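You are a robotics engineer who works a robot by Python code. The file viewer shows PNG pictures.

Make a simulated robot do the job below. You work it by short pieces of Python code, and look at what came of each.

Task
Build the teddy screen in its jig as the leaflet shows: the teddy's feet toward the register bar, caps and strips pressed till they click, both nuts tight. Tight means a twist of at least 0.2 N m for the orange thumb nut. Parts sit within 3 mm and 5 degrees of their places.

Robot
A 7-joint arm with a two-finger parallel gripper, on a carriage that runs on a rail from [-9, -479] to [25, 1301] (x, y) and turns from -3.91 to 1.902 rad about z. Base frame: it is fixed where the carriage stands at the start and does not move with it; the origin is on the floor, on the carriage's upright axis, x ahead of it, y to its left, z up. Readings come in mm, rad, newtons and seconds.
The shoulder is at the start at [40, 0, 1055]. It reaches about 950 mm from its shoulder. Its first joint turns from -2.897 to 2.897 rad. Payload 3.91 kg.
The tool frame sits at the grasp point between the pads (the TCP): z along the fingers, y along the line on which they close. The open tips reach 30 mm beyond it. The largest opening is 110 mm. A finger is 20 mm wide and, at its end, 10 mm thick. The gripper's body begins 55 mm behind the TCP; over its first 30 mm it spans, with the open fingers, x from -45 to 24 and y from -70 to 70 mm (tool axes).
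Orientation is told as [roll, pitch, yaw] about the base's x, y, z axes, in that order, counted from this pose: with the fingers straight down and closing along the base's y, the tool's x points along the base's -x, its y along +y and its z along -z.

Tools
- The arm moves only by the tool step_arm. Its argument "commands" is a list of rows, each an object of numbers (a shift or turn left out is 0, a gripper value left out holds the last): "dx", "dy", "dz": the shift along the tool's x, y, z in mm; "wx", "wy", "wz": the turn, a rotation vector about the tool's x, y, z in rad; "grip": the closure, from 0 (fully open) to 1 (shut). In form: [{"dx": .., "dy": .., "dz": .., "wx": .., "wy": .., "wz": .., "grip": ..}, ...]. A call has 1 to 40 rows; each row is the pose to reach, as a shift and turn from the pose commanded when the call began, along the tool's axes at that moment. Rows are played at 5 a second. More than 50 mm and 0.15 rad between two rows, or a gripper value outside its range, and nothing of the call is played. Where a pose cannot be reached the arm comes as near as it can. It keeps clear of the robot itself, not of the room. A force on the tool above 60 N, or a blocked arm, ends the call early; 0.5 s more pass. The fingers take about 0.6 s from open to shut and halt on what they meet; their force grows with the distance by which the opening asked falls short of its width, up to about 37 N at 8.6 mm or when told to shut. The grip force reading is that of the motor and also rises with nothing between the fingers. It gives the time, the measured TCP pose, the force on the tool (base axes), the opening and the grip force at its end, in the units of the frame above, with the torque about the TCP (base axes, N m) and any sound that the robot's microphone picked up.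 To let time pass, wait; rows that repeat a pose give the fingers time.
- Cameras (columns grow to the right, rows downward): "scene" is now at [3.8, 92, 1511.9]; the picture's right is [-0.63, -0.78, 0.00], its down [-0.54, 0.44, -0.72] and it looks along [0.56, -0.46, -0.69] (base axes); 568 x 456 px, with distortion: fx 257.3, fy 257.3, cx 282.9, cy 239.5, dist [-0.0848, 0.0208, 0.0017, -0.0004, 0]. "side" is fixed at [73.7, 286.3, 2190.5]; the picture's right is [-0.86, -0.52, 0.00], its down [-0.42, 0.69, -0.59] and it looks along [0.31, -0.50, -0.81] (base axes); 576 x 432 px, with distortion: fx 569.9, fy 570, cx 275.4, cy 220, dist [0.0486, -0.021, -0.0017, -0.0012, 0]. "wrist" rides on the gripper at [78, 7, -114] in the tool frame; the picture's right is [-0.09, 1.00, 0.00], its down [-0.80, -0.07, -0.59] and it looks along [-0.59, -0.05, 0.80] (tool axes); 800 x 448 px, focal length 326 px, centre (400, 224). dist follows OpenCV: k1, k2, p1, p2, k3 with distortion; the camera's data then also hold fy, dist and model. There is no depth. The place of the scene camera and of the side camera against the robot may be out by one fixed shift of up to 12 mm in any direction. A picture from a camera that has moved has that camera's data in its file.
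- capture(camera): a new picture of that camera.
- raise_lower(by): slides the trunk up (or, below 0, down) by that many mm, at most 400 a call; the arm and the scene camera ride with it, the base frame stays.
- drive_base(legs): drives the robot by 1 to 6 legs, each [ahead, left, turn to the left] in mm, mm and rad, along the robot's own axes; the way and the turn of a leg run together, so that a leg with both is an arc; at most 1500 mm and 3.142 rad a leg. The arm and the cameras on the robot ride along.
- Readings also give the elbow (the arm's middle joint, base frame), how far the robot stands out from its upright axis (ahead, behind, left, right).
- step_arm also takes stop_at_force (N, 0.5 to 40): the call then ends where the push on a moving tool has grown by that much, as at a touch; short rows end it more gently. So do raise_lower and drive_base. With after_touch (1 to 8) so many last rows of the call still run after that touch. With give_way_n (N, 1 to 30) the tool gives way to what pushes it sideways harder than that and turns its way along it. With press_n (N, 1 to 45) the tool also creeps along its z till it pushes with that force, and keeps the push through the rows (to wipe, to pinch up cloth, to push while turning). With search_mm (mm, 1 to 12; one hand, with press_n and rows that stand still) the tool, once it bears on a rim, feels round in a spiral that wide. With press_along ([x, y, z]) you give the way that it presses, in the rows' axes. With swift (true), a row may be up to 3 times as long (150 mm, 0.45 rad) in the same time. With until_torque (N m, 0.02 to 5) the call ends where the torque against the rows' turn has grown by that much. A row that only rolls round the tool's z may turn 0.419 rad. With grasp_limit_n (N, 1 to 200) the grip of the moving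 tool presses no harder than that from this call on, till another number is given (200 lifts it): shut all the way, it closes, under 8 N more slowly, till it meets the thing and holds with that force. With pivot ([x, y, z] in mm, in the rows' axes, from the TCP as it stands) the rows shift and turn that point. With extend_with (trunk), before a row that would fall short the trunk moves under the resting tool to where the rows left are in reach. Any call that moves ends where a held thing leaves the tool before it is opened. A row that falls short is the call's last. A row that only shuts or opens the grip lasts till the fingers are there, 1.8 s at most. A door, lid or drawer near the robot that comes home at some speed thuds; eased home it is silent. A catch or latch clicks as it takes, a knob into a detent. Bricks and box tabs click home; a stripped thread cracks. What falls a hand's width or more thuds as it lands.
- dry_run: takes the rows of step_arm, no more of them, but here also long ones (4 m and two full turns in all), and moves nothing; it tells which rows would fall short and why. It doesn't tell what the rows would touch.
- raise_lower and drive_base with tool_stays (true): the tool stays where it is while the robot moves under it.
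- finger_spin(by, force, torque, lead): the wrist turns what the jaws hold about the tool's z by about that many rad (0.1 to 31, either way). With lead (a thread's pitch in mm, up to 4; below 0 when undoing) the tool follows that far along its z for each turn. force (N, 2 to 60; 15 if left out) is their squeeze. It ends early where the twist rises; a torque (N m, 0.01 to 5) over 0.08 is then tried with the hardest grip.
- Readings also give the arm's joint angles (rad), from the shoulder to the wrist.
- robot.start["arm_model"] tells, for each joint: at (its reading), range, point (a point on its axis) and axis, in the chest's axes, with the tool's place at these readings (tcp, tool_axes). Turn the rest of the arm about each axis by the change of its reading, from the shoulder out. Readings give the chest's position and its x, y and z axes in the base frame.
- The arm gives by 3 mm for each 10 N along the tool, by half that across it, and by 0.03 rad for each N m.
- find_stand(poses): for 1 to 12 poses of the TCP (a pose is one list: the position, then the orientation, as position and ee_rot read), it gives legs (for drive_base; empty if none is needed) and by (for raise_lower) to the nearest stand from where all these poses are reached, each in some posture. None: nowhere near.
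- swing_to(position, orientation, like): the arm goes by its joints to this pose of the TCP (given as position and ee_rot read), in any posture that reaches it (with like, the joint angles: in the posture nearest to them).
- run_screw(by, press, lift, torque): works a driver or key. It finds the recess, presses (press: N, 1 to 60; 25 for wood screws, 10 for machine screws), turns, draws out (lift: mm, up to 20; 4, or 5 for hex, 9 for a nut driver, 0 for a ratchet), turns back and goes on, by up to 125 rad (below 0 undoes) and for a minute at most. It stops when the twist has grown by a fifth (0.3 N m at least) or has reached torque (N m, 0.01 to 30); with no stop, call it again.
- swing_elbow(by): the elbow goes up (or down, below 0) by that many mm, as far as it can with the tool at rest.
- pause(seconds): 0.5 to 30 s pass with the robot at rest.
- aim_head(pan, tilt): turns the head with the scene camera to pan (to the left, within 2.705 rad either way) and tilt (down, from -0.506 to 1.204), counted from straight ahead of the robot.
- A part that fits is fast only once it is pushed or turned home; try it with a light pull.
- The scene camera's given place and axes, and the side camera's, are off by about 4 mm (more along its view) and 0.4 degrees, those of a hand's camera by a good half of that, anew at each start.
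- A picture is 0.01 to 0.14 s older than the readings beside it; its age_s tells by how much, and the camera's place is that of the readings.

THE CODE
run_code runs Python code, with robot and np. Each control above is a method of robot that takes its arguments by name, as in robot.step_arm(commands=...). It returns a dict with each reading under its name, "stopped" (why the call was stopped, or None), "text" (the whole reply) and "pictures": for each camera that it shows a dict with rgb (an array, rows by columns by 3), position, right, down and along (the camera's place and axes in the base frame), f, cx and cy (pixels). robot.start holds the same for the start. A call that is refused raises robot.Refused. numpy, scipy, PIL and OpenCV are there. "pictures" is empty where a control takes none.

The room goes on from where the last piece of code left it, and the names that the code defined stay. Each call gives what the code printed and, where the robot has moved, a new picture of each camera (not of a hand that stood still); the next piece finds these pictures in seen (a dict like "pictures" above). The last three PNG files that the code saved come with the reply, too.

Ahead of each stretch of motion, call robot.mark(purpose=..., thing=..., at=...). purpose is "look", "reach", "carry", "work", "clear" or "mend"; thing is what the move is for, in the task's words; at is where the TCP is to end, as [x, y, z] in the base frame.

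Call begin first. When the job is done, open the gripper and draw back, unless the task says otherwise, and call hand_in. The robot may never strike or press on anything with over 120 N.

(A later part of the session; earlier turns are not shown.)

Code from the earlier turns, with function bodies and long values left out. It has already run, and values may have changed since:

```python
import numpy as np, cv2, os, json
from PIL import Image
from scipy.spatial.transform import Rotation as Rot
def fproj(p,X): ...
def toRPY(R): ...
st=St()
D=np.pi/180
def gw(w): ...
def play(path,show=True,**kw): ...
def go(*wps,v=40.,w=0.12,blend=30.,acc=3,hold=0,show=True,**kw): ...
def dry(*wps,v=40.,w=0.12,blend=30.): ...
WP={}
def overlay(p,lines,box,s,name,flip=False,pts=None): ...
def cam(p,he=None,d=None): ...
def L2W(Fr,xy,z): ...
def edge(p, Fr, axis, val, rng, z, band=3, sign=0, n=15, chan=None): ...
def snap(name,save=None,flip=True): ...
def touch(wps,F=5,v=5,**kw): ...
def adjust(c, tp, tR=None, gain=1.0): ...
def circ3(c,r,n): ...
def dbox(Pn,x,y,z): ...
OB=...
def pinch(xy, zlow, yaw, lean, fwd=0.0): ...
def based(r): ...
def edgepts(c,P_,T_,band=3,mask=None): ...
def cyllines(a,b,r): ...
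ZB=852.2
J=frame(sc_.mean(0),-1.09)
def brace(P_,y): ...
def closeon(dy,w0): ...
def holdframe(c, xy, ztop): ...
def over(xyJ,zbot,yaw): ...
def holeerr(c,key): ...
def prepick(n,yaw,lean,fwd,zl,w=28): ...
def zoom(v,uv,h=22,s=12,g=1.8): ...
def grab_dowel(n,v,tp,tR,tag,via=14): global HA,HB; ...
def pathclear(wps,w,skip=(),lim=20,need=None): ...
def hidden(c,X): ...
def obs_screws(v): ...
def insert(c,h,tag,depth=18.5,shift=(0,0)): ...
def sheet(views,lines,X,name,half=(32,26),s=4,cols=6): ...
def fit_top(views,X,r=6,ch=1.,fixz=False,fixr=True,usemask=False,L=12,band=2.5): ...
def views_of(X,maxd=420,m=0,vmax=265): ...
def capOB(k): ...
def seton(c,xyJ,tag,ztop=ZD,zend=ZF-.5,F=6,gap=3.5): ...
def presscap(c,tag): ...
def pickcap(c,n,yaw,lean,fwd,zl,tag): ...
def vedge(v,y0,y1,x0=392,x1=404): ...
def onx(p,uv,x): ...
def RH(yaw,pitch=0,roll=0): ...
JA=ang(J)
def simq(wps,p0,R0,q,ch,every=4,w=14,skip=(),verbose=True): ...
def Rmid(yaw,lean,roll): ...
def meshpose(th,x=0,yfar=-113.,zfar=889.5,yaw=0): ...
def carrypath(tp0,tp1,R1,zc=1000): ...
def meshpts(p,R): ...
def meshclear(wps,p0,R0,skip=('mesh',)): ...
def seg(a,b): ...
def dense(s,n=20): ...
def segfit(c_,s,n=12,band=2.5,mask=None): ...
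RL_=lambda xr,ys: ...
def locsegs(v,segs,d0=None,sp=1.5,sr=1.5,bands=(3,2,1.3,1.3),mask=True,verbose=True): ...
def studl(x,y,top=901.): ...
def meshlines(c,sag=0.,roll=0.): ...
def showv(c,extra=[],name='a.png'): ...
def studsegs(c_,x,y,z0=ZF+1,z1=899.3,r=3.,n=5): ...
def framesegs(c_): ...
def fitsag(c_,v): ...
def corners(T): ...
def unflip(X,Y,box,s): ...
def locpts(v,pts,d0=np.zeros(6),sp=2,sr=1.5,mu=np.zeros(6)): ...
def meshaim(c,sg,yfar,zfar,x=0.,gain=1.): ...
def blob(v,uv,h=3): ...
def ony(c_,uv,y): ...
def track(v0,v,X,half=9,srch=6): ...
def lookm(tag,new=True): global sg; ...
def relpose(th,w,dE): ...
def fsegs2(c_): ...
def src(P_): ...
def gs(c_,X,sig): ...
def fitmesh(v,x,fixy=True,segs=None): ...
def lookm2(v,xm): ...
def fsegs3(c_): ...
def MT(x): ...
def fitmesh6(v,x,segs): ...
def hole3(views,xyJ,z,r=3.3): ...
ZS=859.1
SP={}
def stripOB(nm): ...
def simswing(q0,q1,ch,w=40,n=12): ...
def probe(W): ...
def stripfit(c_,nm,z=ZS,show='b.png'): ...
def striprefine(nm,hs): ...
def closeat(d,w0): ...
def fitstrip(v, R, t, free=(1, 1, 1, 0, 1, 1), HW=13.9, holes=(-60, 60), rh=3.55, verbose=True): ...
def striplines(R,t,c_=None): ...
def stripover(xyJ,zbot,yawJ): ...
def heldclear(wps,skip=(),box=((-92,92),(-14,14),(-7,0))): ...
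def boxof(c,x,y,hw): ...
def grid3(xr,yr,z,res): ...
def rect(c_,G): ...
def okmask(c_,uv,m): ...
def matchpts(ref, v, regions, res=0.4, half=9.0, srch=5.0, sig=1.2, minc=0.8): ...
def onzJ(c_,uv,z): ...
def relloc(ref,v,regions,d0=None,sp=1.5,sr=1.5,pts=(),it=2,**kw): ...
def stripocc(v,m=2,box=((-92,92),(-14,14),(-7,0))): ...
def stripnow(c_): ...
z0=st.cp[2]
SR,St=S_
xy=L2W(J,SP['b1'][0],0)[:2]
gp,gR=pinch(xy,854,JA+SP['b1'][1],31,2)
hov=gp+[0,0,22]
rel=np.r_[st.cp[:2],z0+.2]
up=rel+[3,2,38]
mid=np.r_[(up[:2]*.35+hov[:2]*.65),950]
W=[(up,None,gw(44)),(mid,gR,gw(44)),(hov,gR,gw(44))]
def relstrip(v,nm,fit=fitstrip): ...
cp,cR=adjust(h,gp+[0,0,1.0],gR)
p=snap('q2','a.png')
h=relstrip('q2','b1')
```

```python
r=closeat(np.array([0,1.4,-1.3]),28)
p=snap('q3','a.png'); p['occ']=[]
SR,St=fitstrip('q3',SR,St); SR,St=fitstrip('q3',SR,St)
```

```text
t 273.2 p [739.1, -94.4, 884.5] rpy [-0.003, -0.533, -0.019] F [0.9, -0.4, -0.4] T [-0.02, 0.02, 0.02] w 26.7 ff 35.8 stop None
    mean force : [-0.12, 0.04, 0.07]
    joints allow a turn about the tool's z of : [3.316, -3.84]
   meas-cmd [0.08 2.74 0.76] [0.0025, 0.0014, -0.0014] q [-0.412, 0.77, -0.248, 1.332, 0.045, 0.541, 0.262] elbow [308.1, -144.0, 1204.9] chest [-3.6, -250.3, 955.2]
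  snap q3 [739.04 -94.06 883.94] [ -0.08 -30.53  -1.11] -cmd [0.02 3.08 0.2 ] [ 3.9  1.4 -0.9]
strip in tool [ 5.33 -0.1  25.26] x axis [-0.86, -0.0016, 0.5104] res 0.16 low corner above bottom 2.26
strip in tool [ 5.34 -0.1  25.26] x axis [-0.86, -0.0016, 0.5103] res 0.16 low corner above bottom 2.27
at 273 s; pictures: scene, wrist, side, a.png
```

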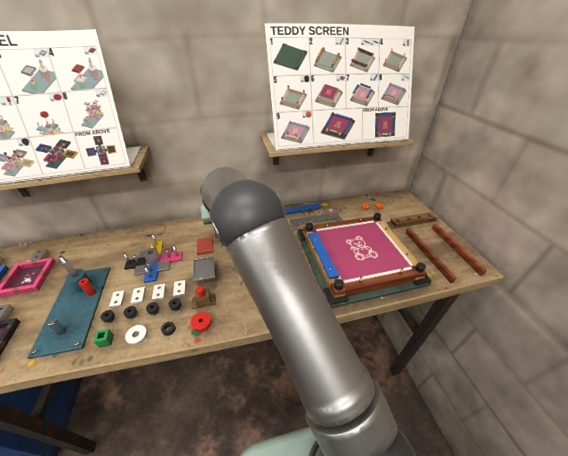

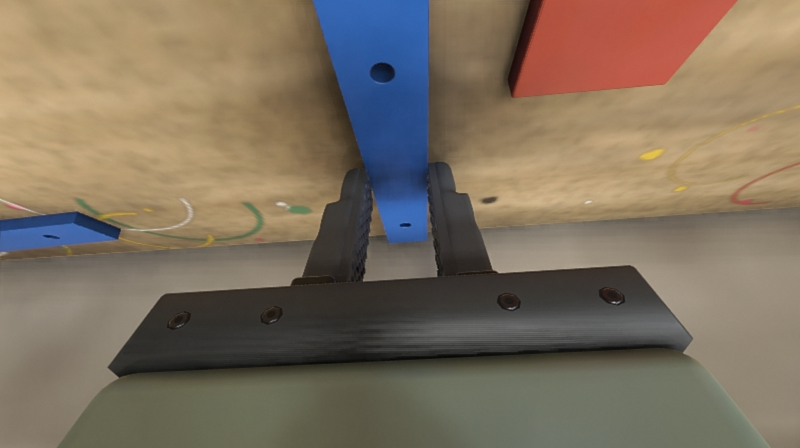

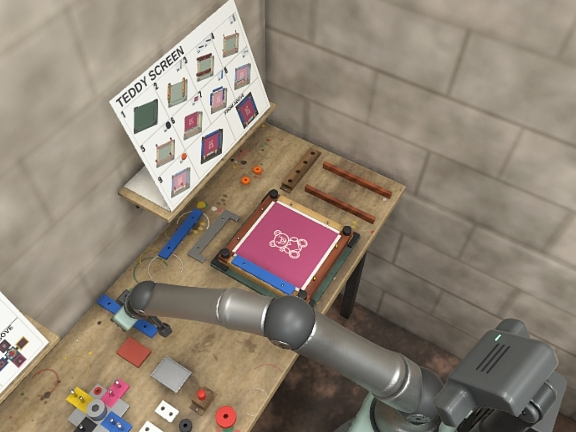

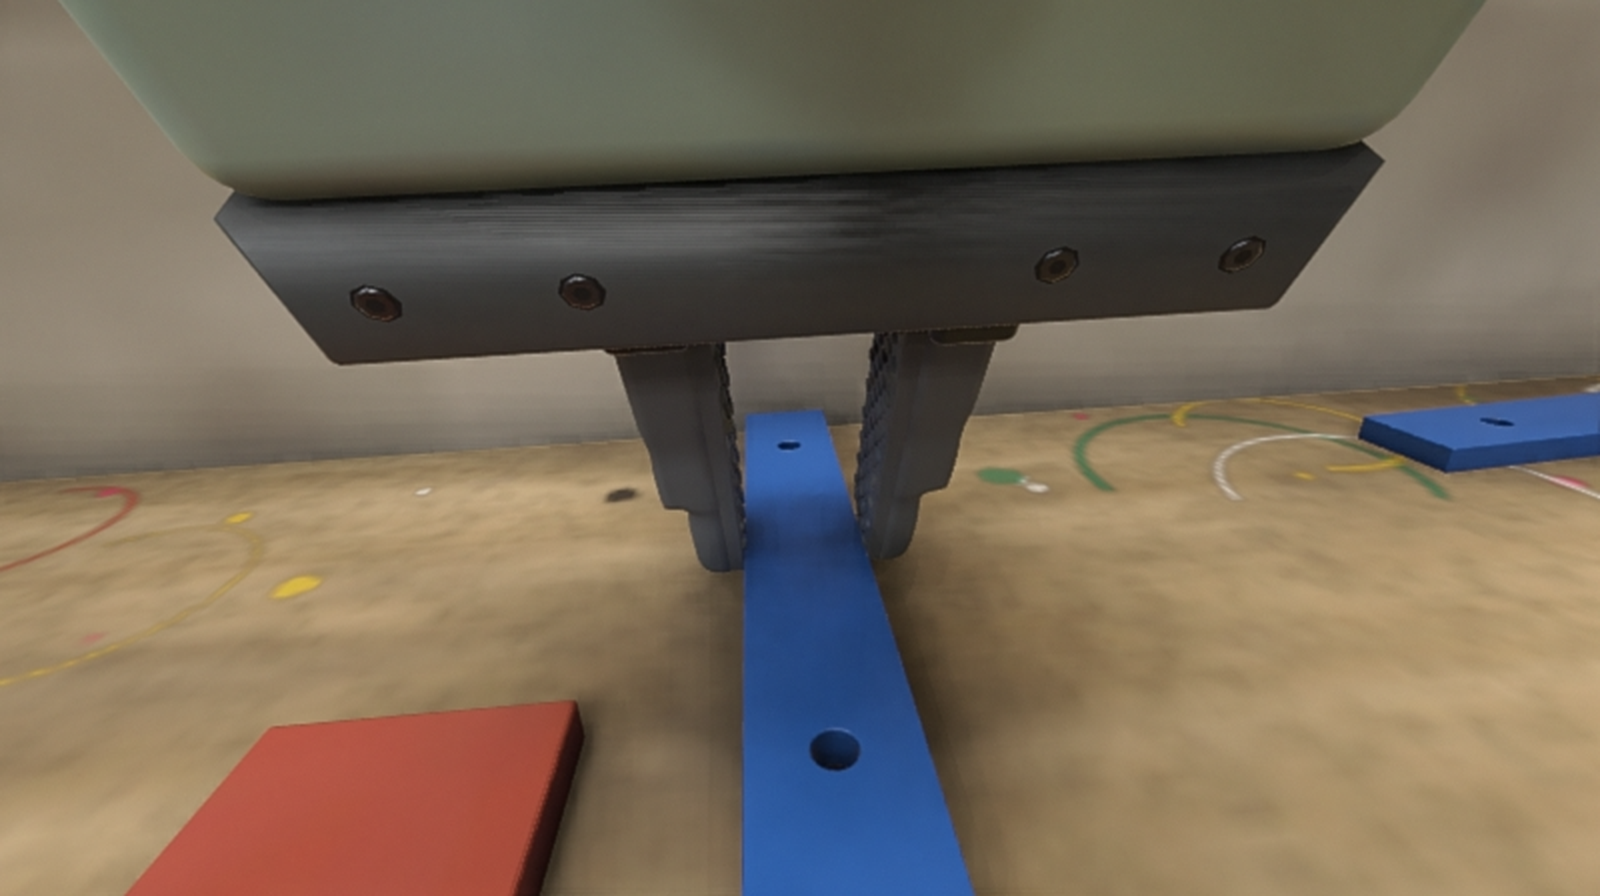

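```python
OB.pop('b1')
hp_,hR_=stripover((0,-70),916,0)
cp0=st.cp.copy()
m1=cp0+[-8,-2,18]
m2,_=stripover((120,280),928,0)
m3,_=stripover((20,130),928,0)
m4,_=stripover((0,20),922,0)
W=[(m1,None),(m2,hR_),(m3,hR_),(m4,hR_),(hp_,hR_)]
pathclear(W,27); heldclear(W); dry(*W)
fin,_=stripover((0,-120),894,0)
robot.mark(purpose='carry',thing='blue strip',at=fin.round(1).tolist())
r=go(*W,v=42,blend=50,hold=1)
p=snap('q4','a.png'); p['occ']=[]
SR,St=fitstrip('q4',SR,St); stripocc('q4')
```

```text
clear: [(14, ('fing', 'bench'))] q[0.5, 0.3, -0.24, 1.91, 0.73, 0.64, -1.23] e0.0 reach489
held [(7, 'back'), (16, 'dFL'), (21, 'frame'), (25, 'sL'), (25, 'steel'), (25, 'studs')]
17 every row is in reach
t 276.8 p [492.3, -547.8, 947.1] rpy [0.011, -0.534, -0.023] F [0.0, 0.4, -0.5] T [0.04, 0.03, 0.02] w 26.7 ff 36.3 stop None
    joints allow a turn about the tool's z of : [4.538, -3.316]
   meas-cmd [ 1.3   0.63 -0.35] [0.0035, 0.0015, 0.0] q [0.553, 0.304, -0.173, 1.904, 0.696, 0.63, -1.199] elbow [156.8, -334.1, 1305.1] chest [-3.5, -250.4, 955.2]
  snap q4 [ 492.36 -548.18  947.51] [  0.55 -30.58  -1.3 ] -cmd [1.36 0.25 0.06] [ 2.3  1.7 -0.3]
strip in tool [ 5.29 -0.13 25.51] x axis [-0.8602, -0.0015, 0.5099] res 0.21 low corner above bottom 2.46
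at 277 s; pictures: scene, wrist, side, a.png
```

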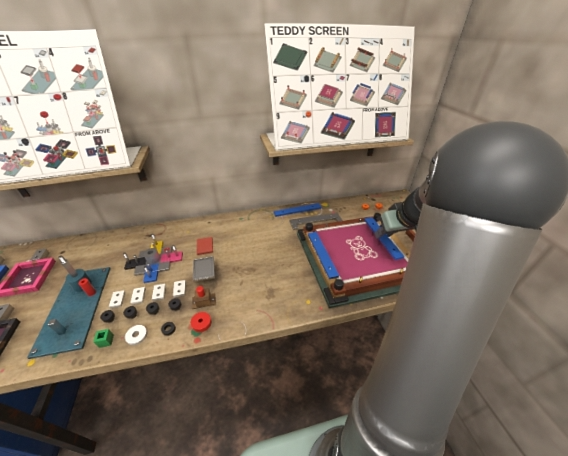

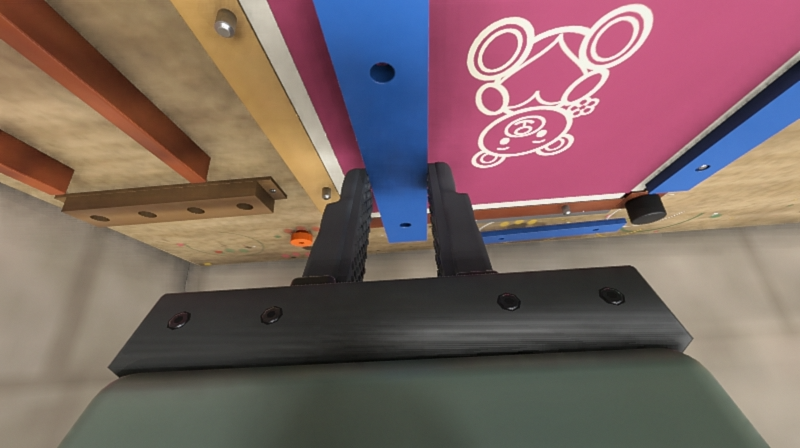

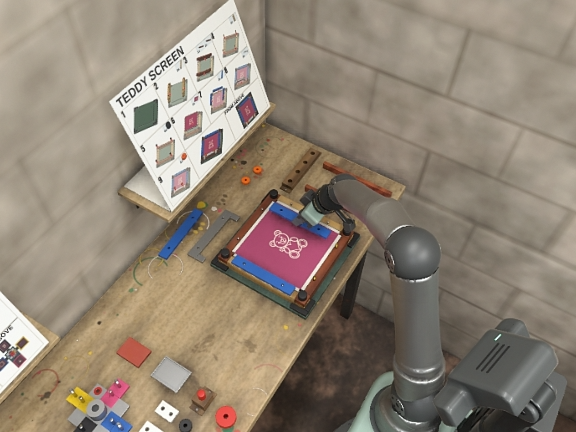

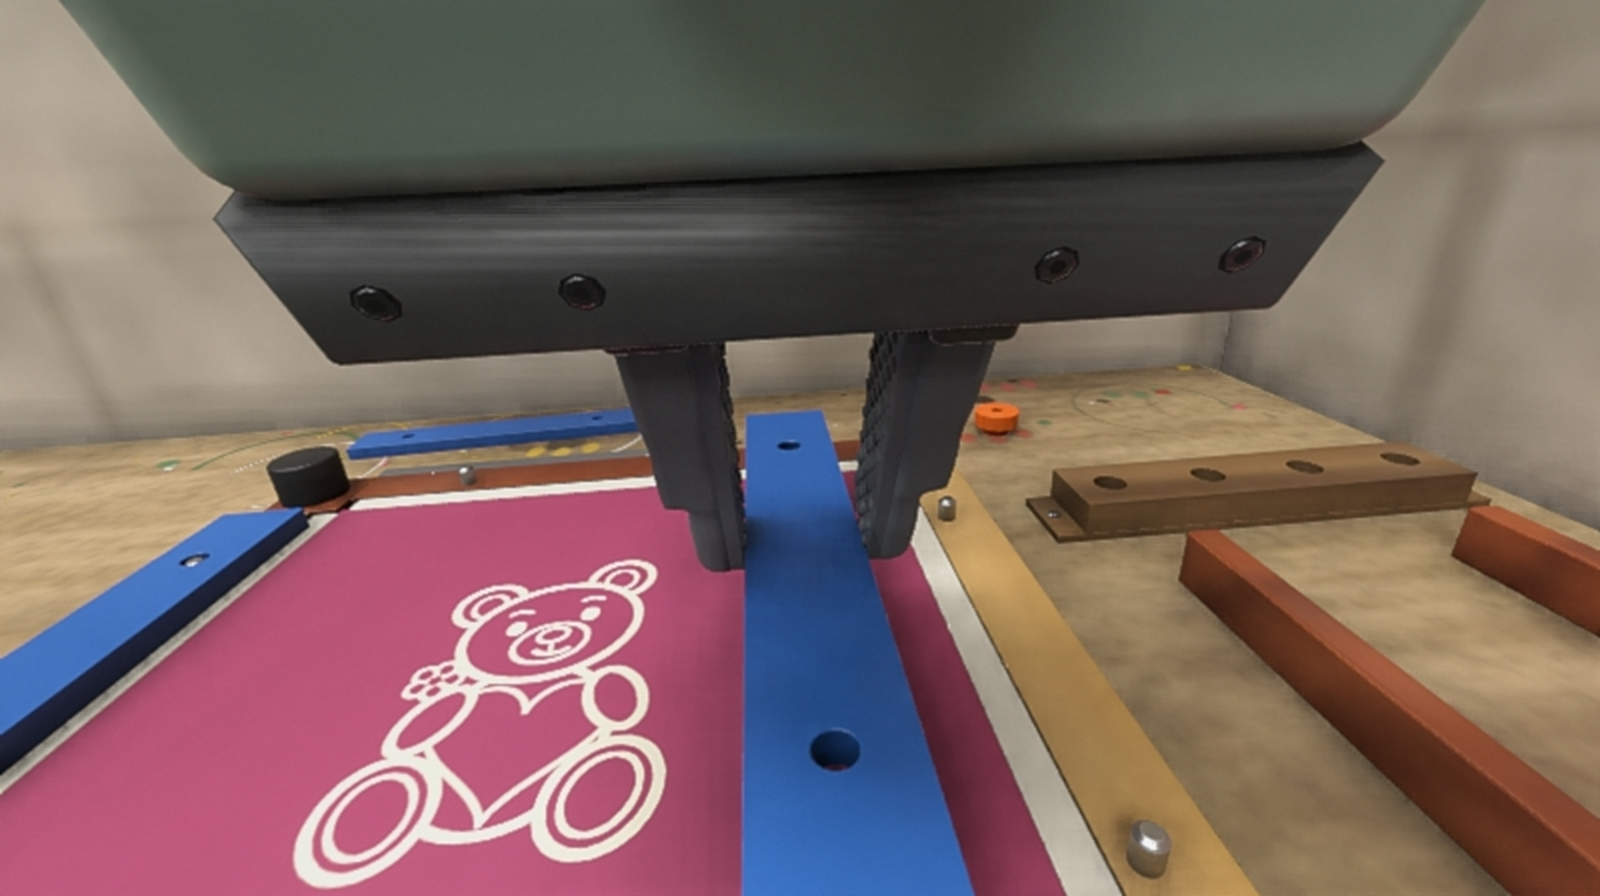

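```python
ZM=892.8
def studsheet(v,lst,name='a.png',zt=901):
    c=cam(v); ims=[]; B=[]
    for x,y in lst:
        X=L2W(J,(x,y),897); hw=int(np.clip(326*9/((X-c['position'])@c['along']),10,40))
        uv=fproj(c,X)[0]; box=[int(uv[0])-hw,max(int(uv[1])-hw,0),int(uv[0])+hw,max(int(uv[1])-hw,0)+2*hw]
        Ls=[dense(s) for s,n in studsegs(c,x,y,893,zt-1.2)]+[np.array(circ3(L2W(J,(x,y),z),r,np.array([0,0,1.]))) for z,r in((zt,1.8),(893,3))]
        im=overlay(c,Ls,box,400/(2*hw),None,flip=True); im0=overlay(c,[],box,400/(2*hw),None,flip=True)
        ims.append(np.vstack([cv2.resize(im,(400,400)),cv2.resize(im0,(400,400))])); B.append((box,400/(2*hw)))
    Image.fromarray(np.hstack(ims)).save(name); return B
c=relloc('p4','q4',[((-70,70),(-60,60),ZM)],d0=[1.5,0,-.5,0,0,0],sp=2,sr=2)
stripnow(c)
B=studsheet('q4',[(-60,-120),(60,-120),(120,60),(60,120)])
```

```text
n 76 {np.float64(892.8): (76, [0.02, 0.01])} d [ 1.41 -0.22  0.4  -1.16  0.57 -2.55] +- [0.12 0.08 0.14 0.89 0.76 0.85]
strip centre [  2.88 -69.95] bottom 916.25 yaw -0.16 tilt x,y (mrad) [-1.8  1.1] holes [[-57.13, -69.77, 916.36], [62.87, -70.1, 916.15]]
at 277 s; pictures: a.png
```

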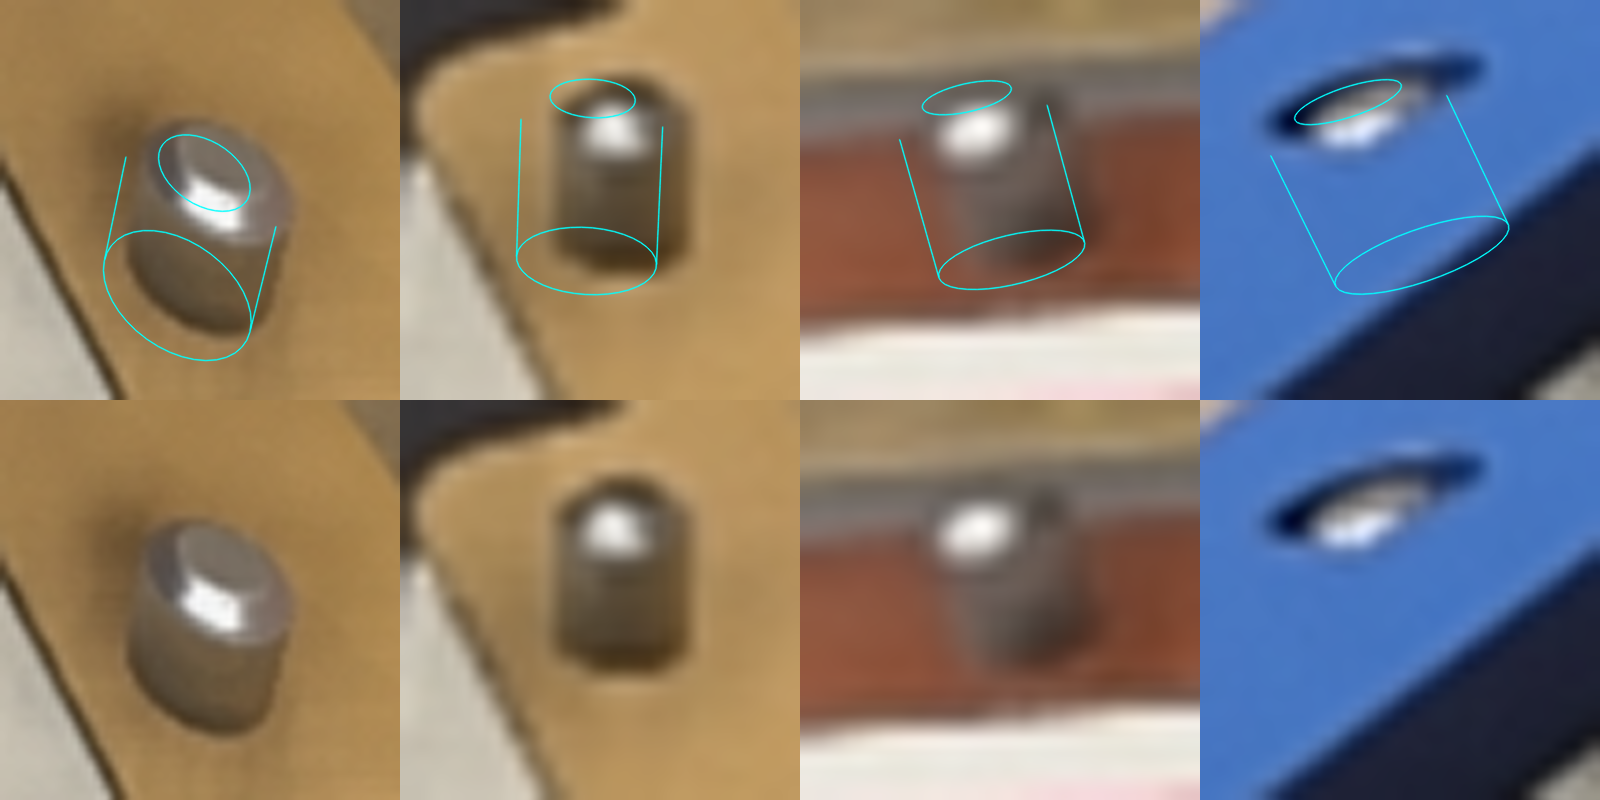

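```python
ZT=900.
def SPt(i,xy,z,u,v_): return (L2W(J,xy,z),unflip(u,v_,B[i][0],B[i][1]))
pts=[SPt(0,(-60,-120),ZT,223,160),SPt(0,(-60,-120),893,200,274),SPt(1,(60,-120),ZT,225,97),SPt(1,(60,-120),893,222,245),SPt(2,(120,60),ZT,187,100),SPt(3,(60,120),ZT,172,97)]
WP['q4']['d']=locpts('q4',pts,mu=WP['q4']['d']); c=cam('q4'); stripnow(c)
print('rim',edge(c,J,1,-113,(-62,40),893,band=1.5),'outer',edge(c,J,1,-135,(-62,40),893,band=1.5))
B=studsheet('q4',[(-60,-120),(60,-120),(120,60),(60,120)],zt=ZT)
```

```text
[ 1.19  0.9  -0.57 -1.6  -0.48 -2.8 ] [-0.8 -1.6 -0.2  0.8  1.6  0.2  2.   1.1 -0.8  0.6 -0.7 -0.2 -0.1  0.6 -0.5 -0.3 -0.7 -0.2]
strip centre [  2.66 -68.84] bottom 915.29 yaw -0.17 tilt x,y (mrad) [-0.7  0.7] holes [[-57.34, -68.65, 915.33], [62.66, -69.01, 915.24]]
rim (np.float64(-113.34), np.float64(-0.18), 0.02) outer (np.float64(-134.62), np.float64(-0.26), 0.05)
at 277 s; pictures: a.png
```

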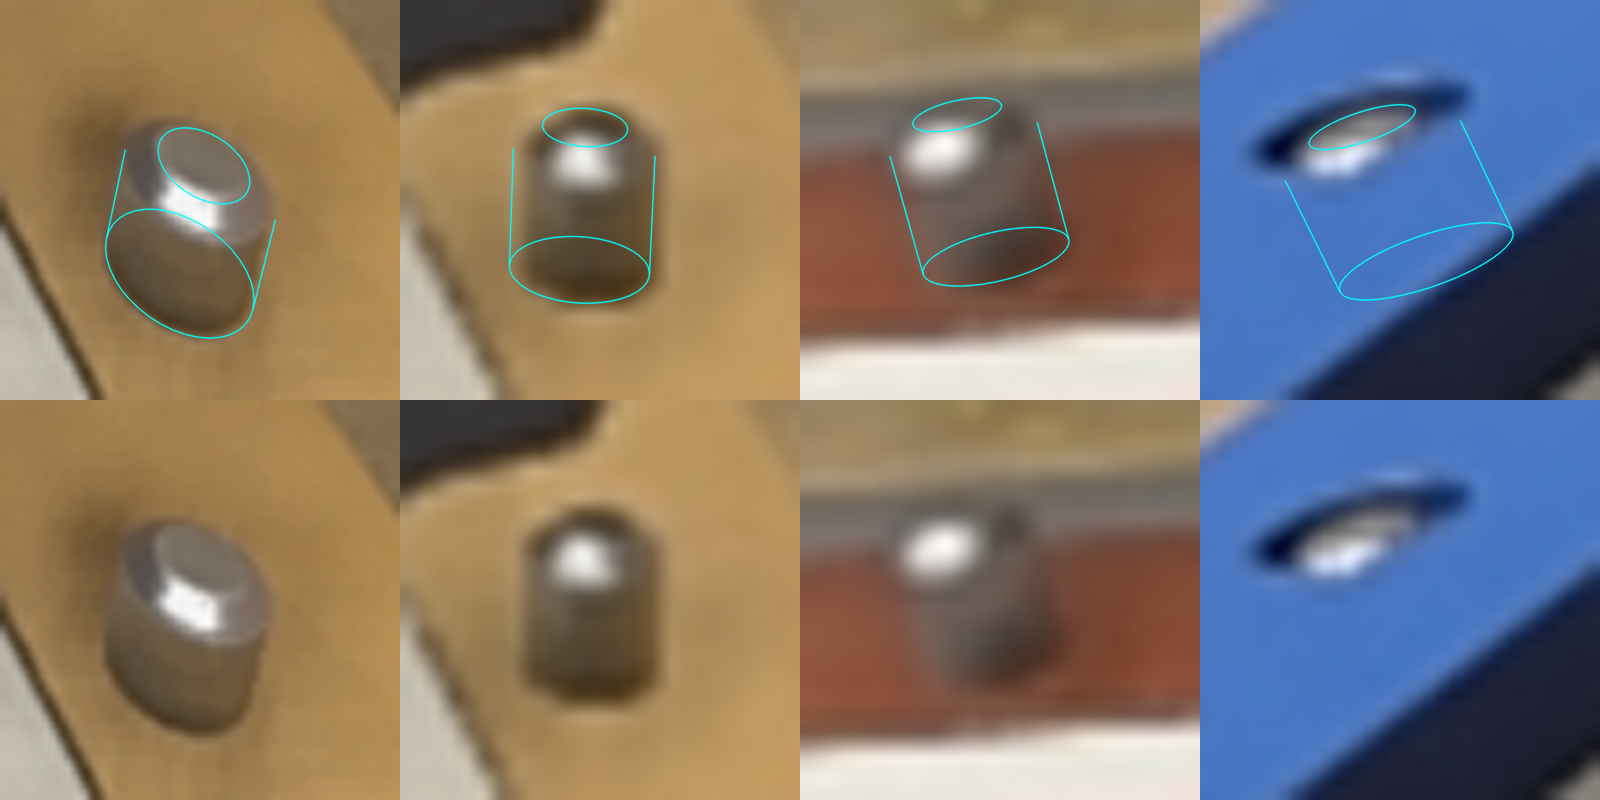

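```python
tp,tR=stripover((0,-120.2),903.6,-.2)
cp,cR=adjust(c,tp,tR); cp=cp+[-.5,.5,0]
mid=np.r_[cp[:2]+(st.cp[:2]-cp[:2])*.12,cp[2]+4]
heldclear([(mid,cR),(cp,cR)])
r=go((mid,cR),(cp,cR),v=30,blend=6,acc=2,hold=1)
p=snap('q5','a.png'); p['occ']=[]
SR,St=fitstrip('q5',SR,St); stripocc('q5')
c=relloc('q4','q5',[((-70,70),(-60,60),ZM),((-90,60),(-262,-205),ZB),((180,330),(-400,-200),ZB)])
stripnow(c)
```

```text
held [(2, 'steel'), (9, 'frame'), (13, 'dNR'), (18, 'dFR'), (25, 'studs'), (28, 'blocks')]
t 278.1 p [486.8, -599.0, 936.2] rpy [0.009, -0.534, -0.023] F [0.2, 0.0, -0.2] T [0.0, -0.04, 0.02] w 26.7 ff 36.8 stop None
    joints allow a turn about the tool's z of : [4.538, -3.142]
   meas-cmd [-0.05  0.21  0.44] [0.0025, 0.0022, -0.0005] q [0.616, 0.391, -0.208, 1.817, 0.754, 0.688, -1.312] elbow [176.7, -361.7, 1291.6] chest [-3.6, -250.3, 955.2]
  snap q5 [ 486.42 -598.6   935.52] [  0.54 -30.61  -1.32] -cmd [-0.43  0.61 -0.23] [ 2.9  2.1 -0.3]
strip in tool [ 5.34 -0.1  25.35] x axis [-0.86, -0.0017, 0.5103] res 0.11 low corner above bottom 2.35
n 232 {np.float64(892.8): (89, [0.02, 0.02]), np.float64(852.2): (143, [0.18, 0.13])} d [ 1.15  1.38 -1.17 -2.69 -0.25 -3.32] +- [0.04 0.05 0.05 0.15 0.27 0.2 ]
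strip centre [  -2.49 -118.89] bottom 902.81 yaw -0.24 tilt x,y (mrad) [-1.1 -0.5] holes [[-62.49, -118.64, 902.88], [57.51, -119.15, 902.74]]
at 278 s; pictures: scene, wrist, side, a.png
```

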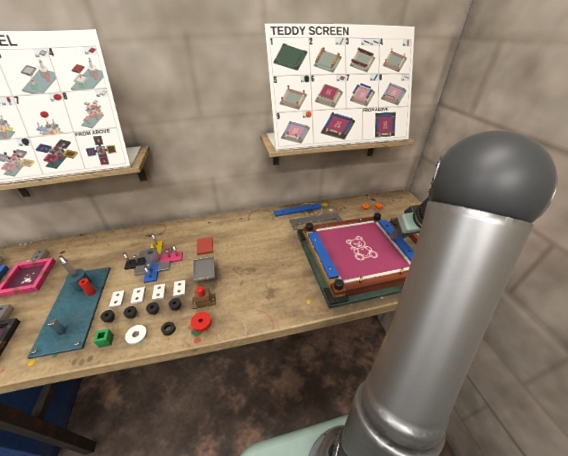

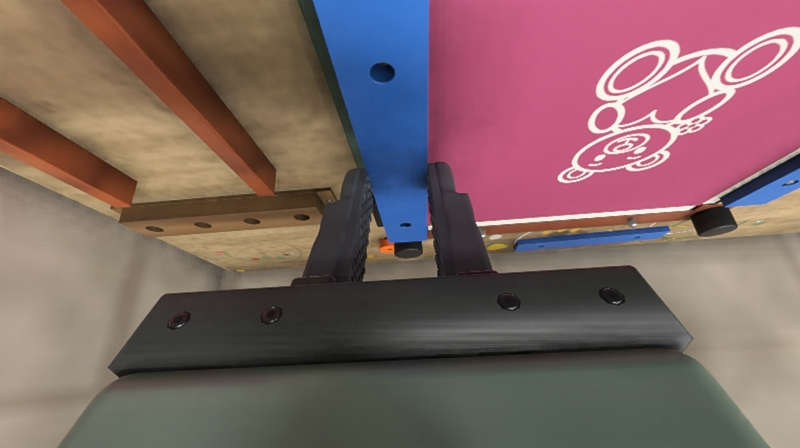

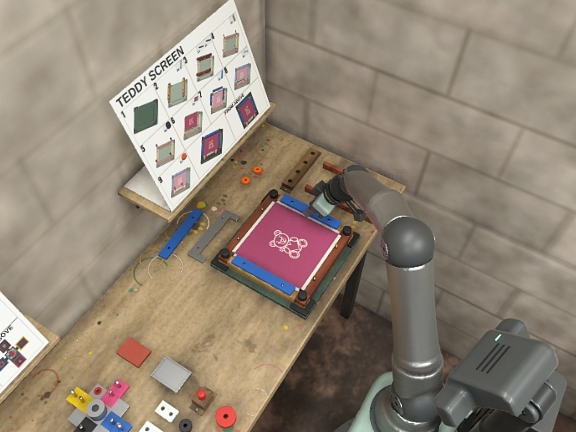

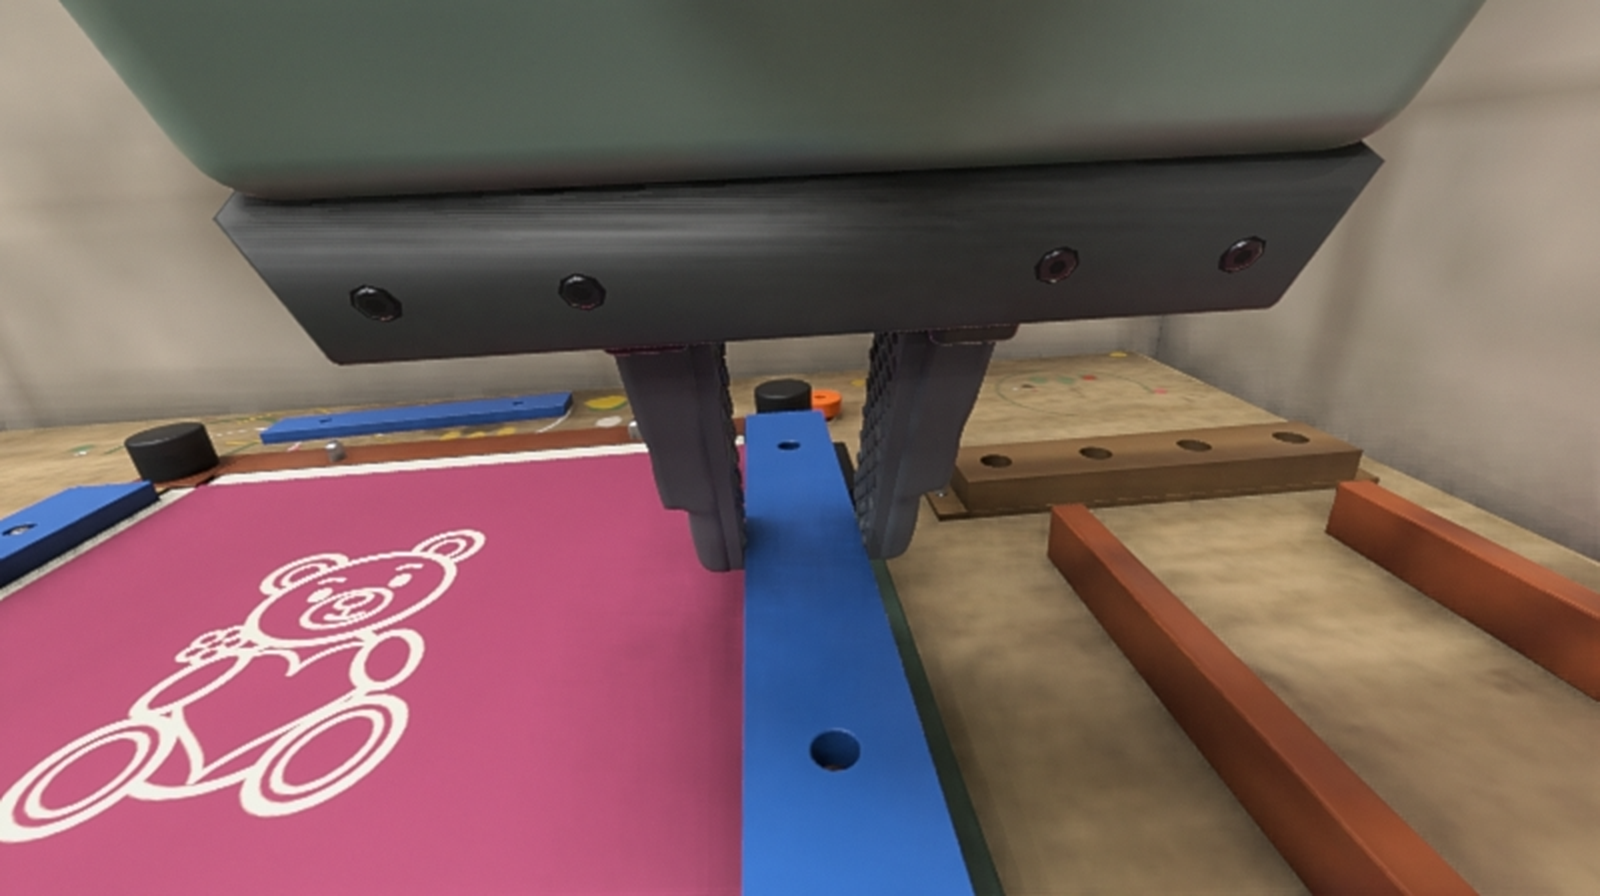

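```python
def dJ(x,y,z=0): return np.r_[L2W(J,(x,y),0)[:2]-L2W(J,(0,0),0)[:2],z]
RG=[((-70,70),(-60,60),ZM),((-90,60),(-262,-205),ZB),((180,330),(-400,-200),ZB)]
r=go((st.cp+dJ(1.9,-1.1,-1.0),None),v=5,acc=1,hold=1)
p=snap('q6'); stripocc('q6'); c=relloc('q5','q6',RG); stripnow(c)
```

```text
t 278.5 p [487.4, -599.7, 933.9] rpy [0.011, -0.534, -0.023] F [-0.2, 0.0, -0.6] T [0.02, 0.02, 0.01] w 26.7 ff 36.9 stop None
    joints allow a turn about the tool's z of : [4.538, -3.142]
   meas-cmd [-1.33  0.65 -0.86] [0.0042, 0.0022, 0.0005] q [0.616, 0.398, -0.208, 1.812, 0.756, 0.686, -1.311] elbow [178.6, -362.9, 1292.4] chest [-3.5, -250.3, 955.2]
  snap q6 [ 488.24 -599.38  933.58] [  0.59 -30.58  -1.33] -cmd [-0.48  0.97 -1.18] [ 3.6  2.5 -0.1]
n 274 {np.float64(892.8): (100, [0.02, 0.01]), np.float64(852.2): (174, [0.2, 0.1])} d [ 1.47  1.79 -0.7  -2.86 -0.27 -3.84] +- [0.03 0.03 0.01 0.12 0.13 0.12]
strip centre [  -0.35 -119.21] bottom 901.33 yaw -0.26 tilt x,y (mrad) [-1.6  0. ] holes [[-60.36, -118.94, 901.43], [59.64, -119.48, 901.24]]
at 279 s; pictures: scene, wrist, side
```

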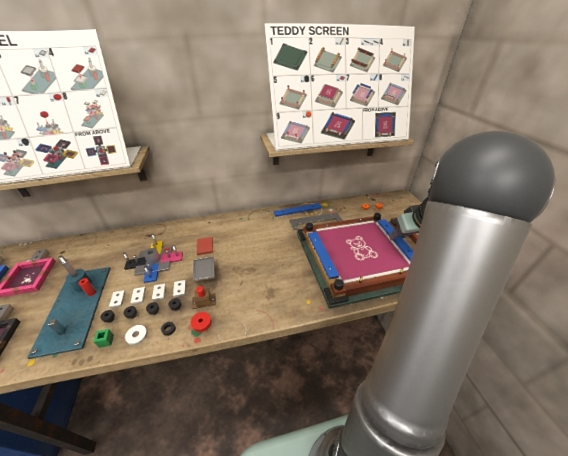

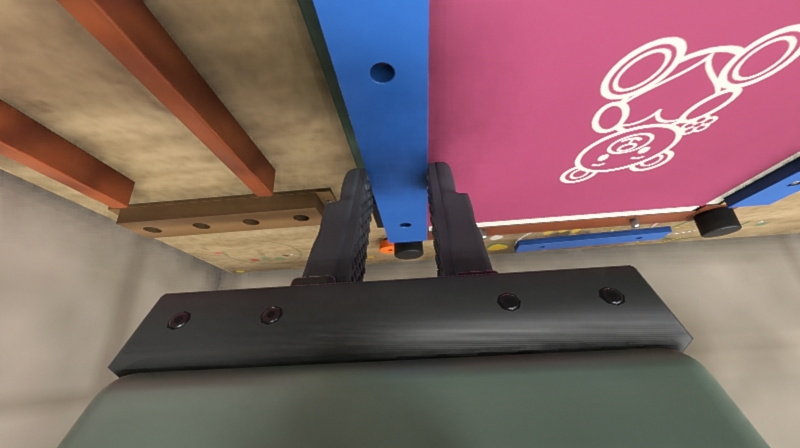

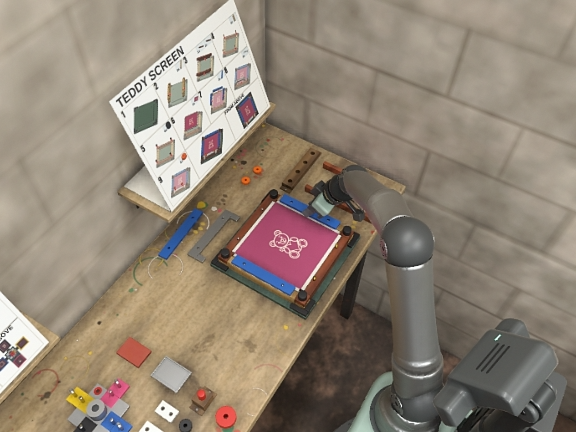

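```python
cp=st.cp+dJ(.2,-.8)
r=touch([(cp-[0,0,.8],None),(cp-[0,0,11],None)],F=7,v=5)
p=snap('q7','a.png'); p['occ']=[]; SR,St=fitstrip('q7',SR,St); stripocc('q7'); c=relloc('q6','q7',RG); stripnow(c); print(r.get('heard'))
```

```text
t 279.9 p [489.2, -599.3, 926.5] rpy [0.01, -0.536, -0.02] F [-0.6, 0.0, 0.2] T [-0.06, -0.01, 0.01] w 26.7 ff 36.3 stop stopped in row 3: the force on the tool changed by as much as was asked; the commanded pose now lies on the row's line, as far along as the tool got
    joints allow a turn about the tool's z of : [4.538, -3.142]
    heard : snap
    stopped in row 3 : the force on the tool changed by as much as was asked; the commanded pose now lies on the row's line, as far along as the tool got
  snap q7 [ 488.91 -599.31  926.19] [  0.55 -30.69  -1.17] -cmd [-0.29 -0.01 -0.31] [3.  0.6 2.4]
strip in tool [ 6.    0.21 23.73] x axis [-0.855, -0.0023, 0.5186] res 0.23 low corner above bottom 1.27
n 261 {np.float64(892.8): (104, [0.03, 0.08]), np.float64(852.2): (157, [0.36, 0.23])} d [ 0.99  1.28 -1.11 -3.18 -2.64 -7.03] +- [0.03 0.03 0.02 0.12 0.17 0.15]
strip centre [  -1.45 -119.36] bottom 894.63 yaw -0.33 tilt x,y (mrad) [-7.  -0.8] holes [[-61.5, -119.02, 895.05], [58.5, -119.71, 894.21]]
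snap
at 280 s; pictures: scene, wrist, side, a.png
```

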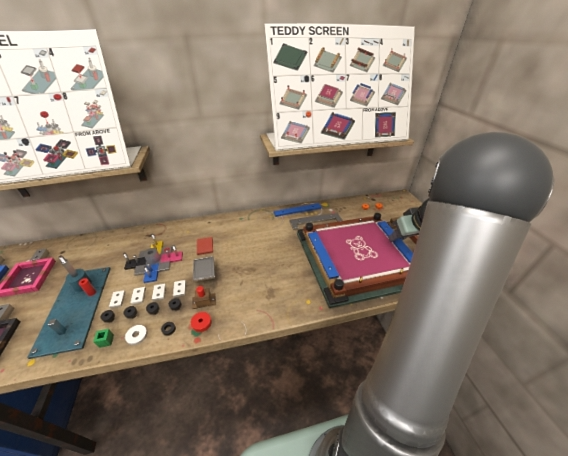

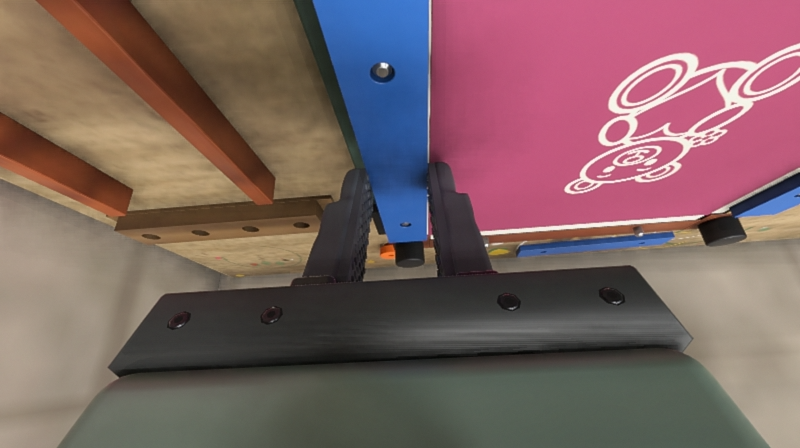

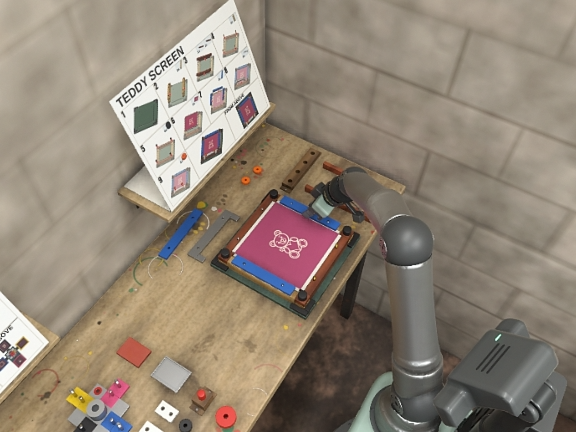

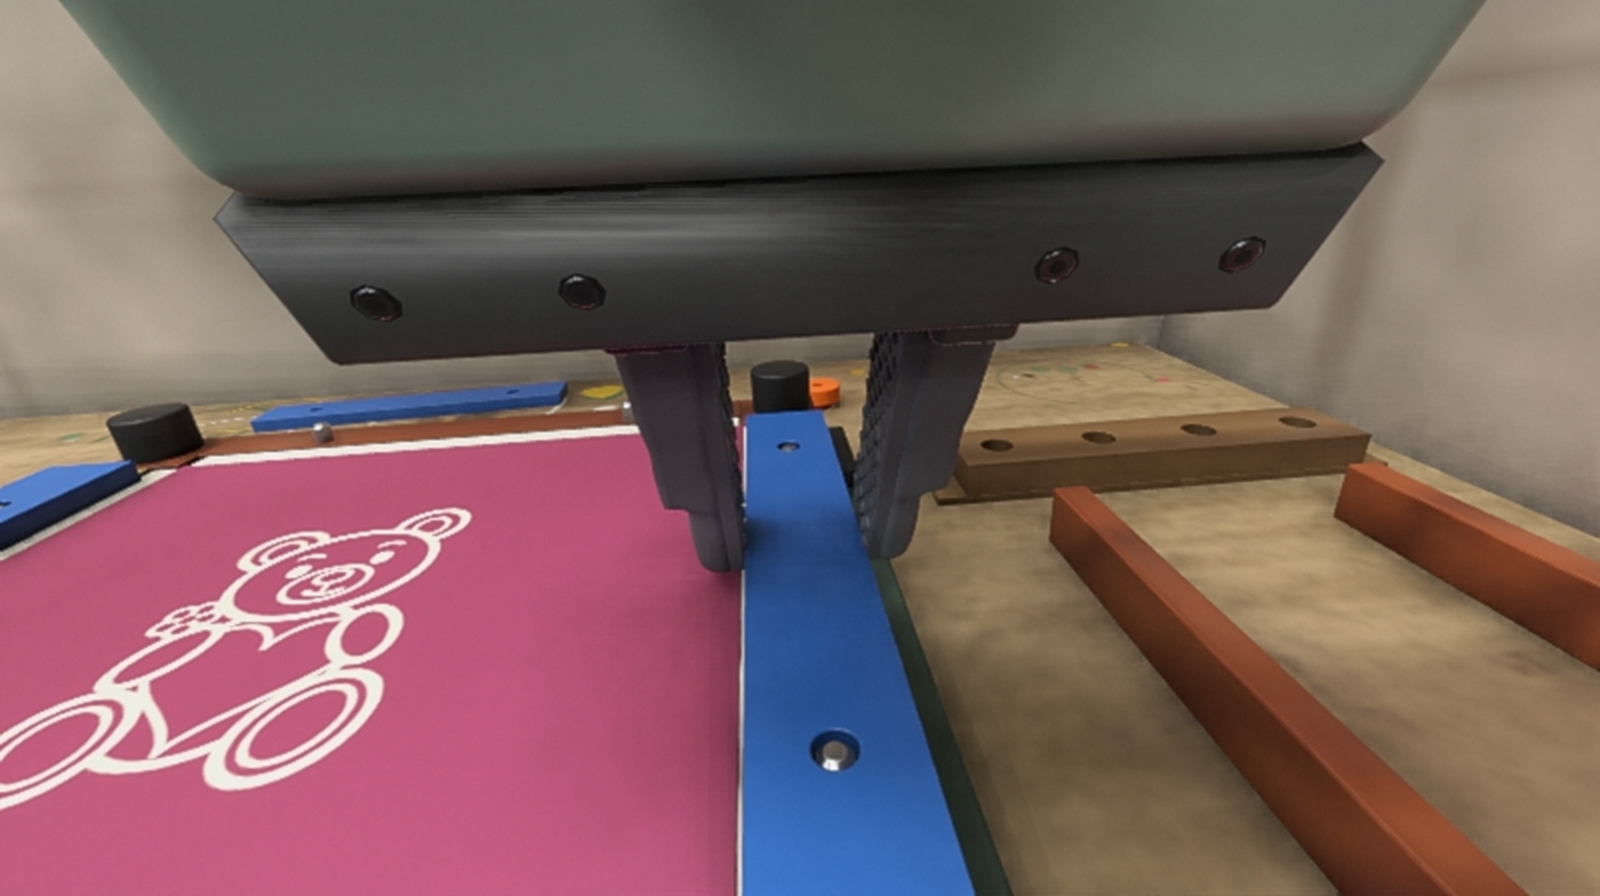

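```python
z0=st.cp[2]
robot.mark(purpose='work',thing='blue strip',at=(st.cp-[0,0,.5]).round(1).tolist())
r=touch([(st.cp-[0,0,6.5],None)],F=18,v=3.3); print(r.get('heard'))
p=snap('q8')
r=go((np.r_[st.cp[:2],z0+1.3],None),v=8,acc=1,hold=2)
p=snap('q9','a.png'); p['occ']=[]; SR,St=fitstrip('q9',SR,St); stripocc('q9'); c=relloc('q7','q9',RG); stripnow(c); print(r.get('heard'))
ims=[]
for v in('q7','q8','q9'):
    ims.append(np.vstack([overlay(cam(v),[],(350,45,410,105),7,None,flip=True),overlay(cam(v),[],(375,205,435,265),7,None,flip=True)]))
Image.fromarray(np.hstack(ims)).save('b.png')
```

```text
t 280.7 p [488.8, -599.0, 926.3] rpy [0.005, -0.543, -0.019] F [0.1, 1.5, 14.6] T [-0.05, -0.08, 0.02] w 26.7 ff 36.7 stop None
    joints allow a turn about the tool's z of : [4.538, -3.142]
None
  snap q8 [ 488.43 -599.21  926.45] [  0.24 -31.09  -1.09] -cmd [-0.77  0.09  6.45] [-1.9 -6.4  1. ]
t 281.6 p [488.1, -599.5, 926.6] rpy [0.006, -0.538, -0.02] F [1.7, -0.3, -0.4] T [-0.05, -0.2, 0.0] w 26.7 ff 36.1 stop None
    mean force : [1.12, -0.04, -0.19]
    joints allow a turn about the tool's z of : [4.538, -3.142]
   meas-cmd [-1.1 -0.2 -1.2] [-0.0002, -0.0017, 0.001] q [0.628, 0.405, -0.194, 1.824, 0.775, 0.667, -1.339] elbow [178.9, -368.1, 1289.4] chest [-3.9, -251.3, 955.0]
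  snap q9 [ 487.93 -599.46  925.97] [  0.39 -30.83  -1.19] -cmd [-1.27 -0.16 -1.83] [ 0.5 -1.9  0.7]
strip in tool [ 5.91  0.13 23.87] x axis [-0.8534, -0.0035, 0.5212] res 0.21 low corner above bottom 1.34
n 268 {np.float64(892.8): (104, [0.06, 0.04]), np.float64(852.2): (164, [0.27, 0.12])} d [ 1.6   1.6  -1.07 -0.75 -4.2  -6.56] +- [0.03 0.03 0.01 0.12 0.13 0.15]
strip centre [  -1.57 -119.29] bottom 894.4 yaw -0.47 tilt x,y (mrad) [-5.9 -0.8] holes [[-61.61, -118.81, 894.76], [58.38, -119.79, 894.05]]
None
at 282 s; pictures: scene, wrist, side, a.png, b.png
```

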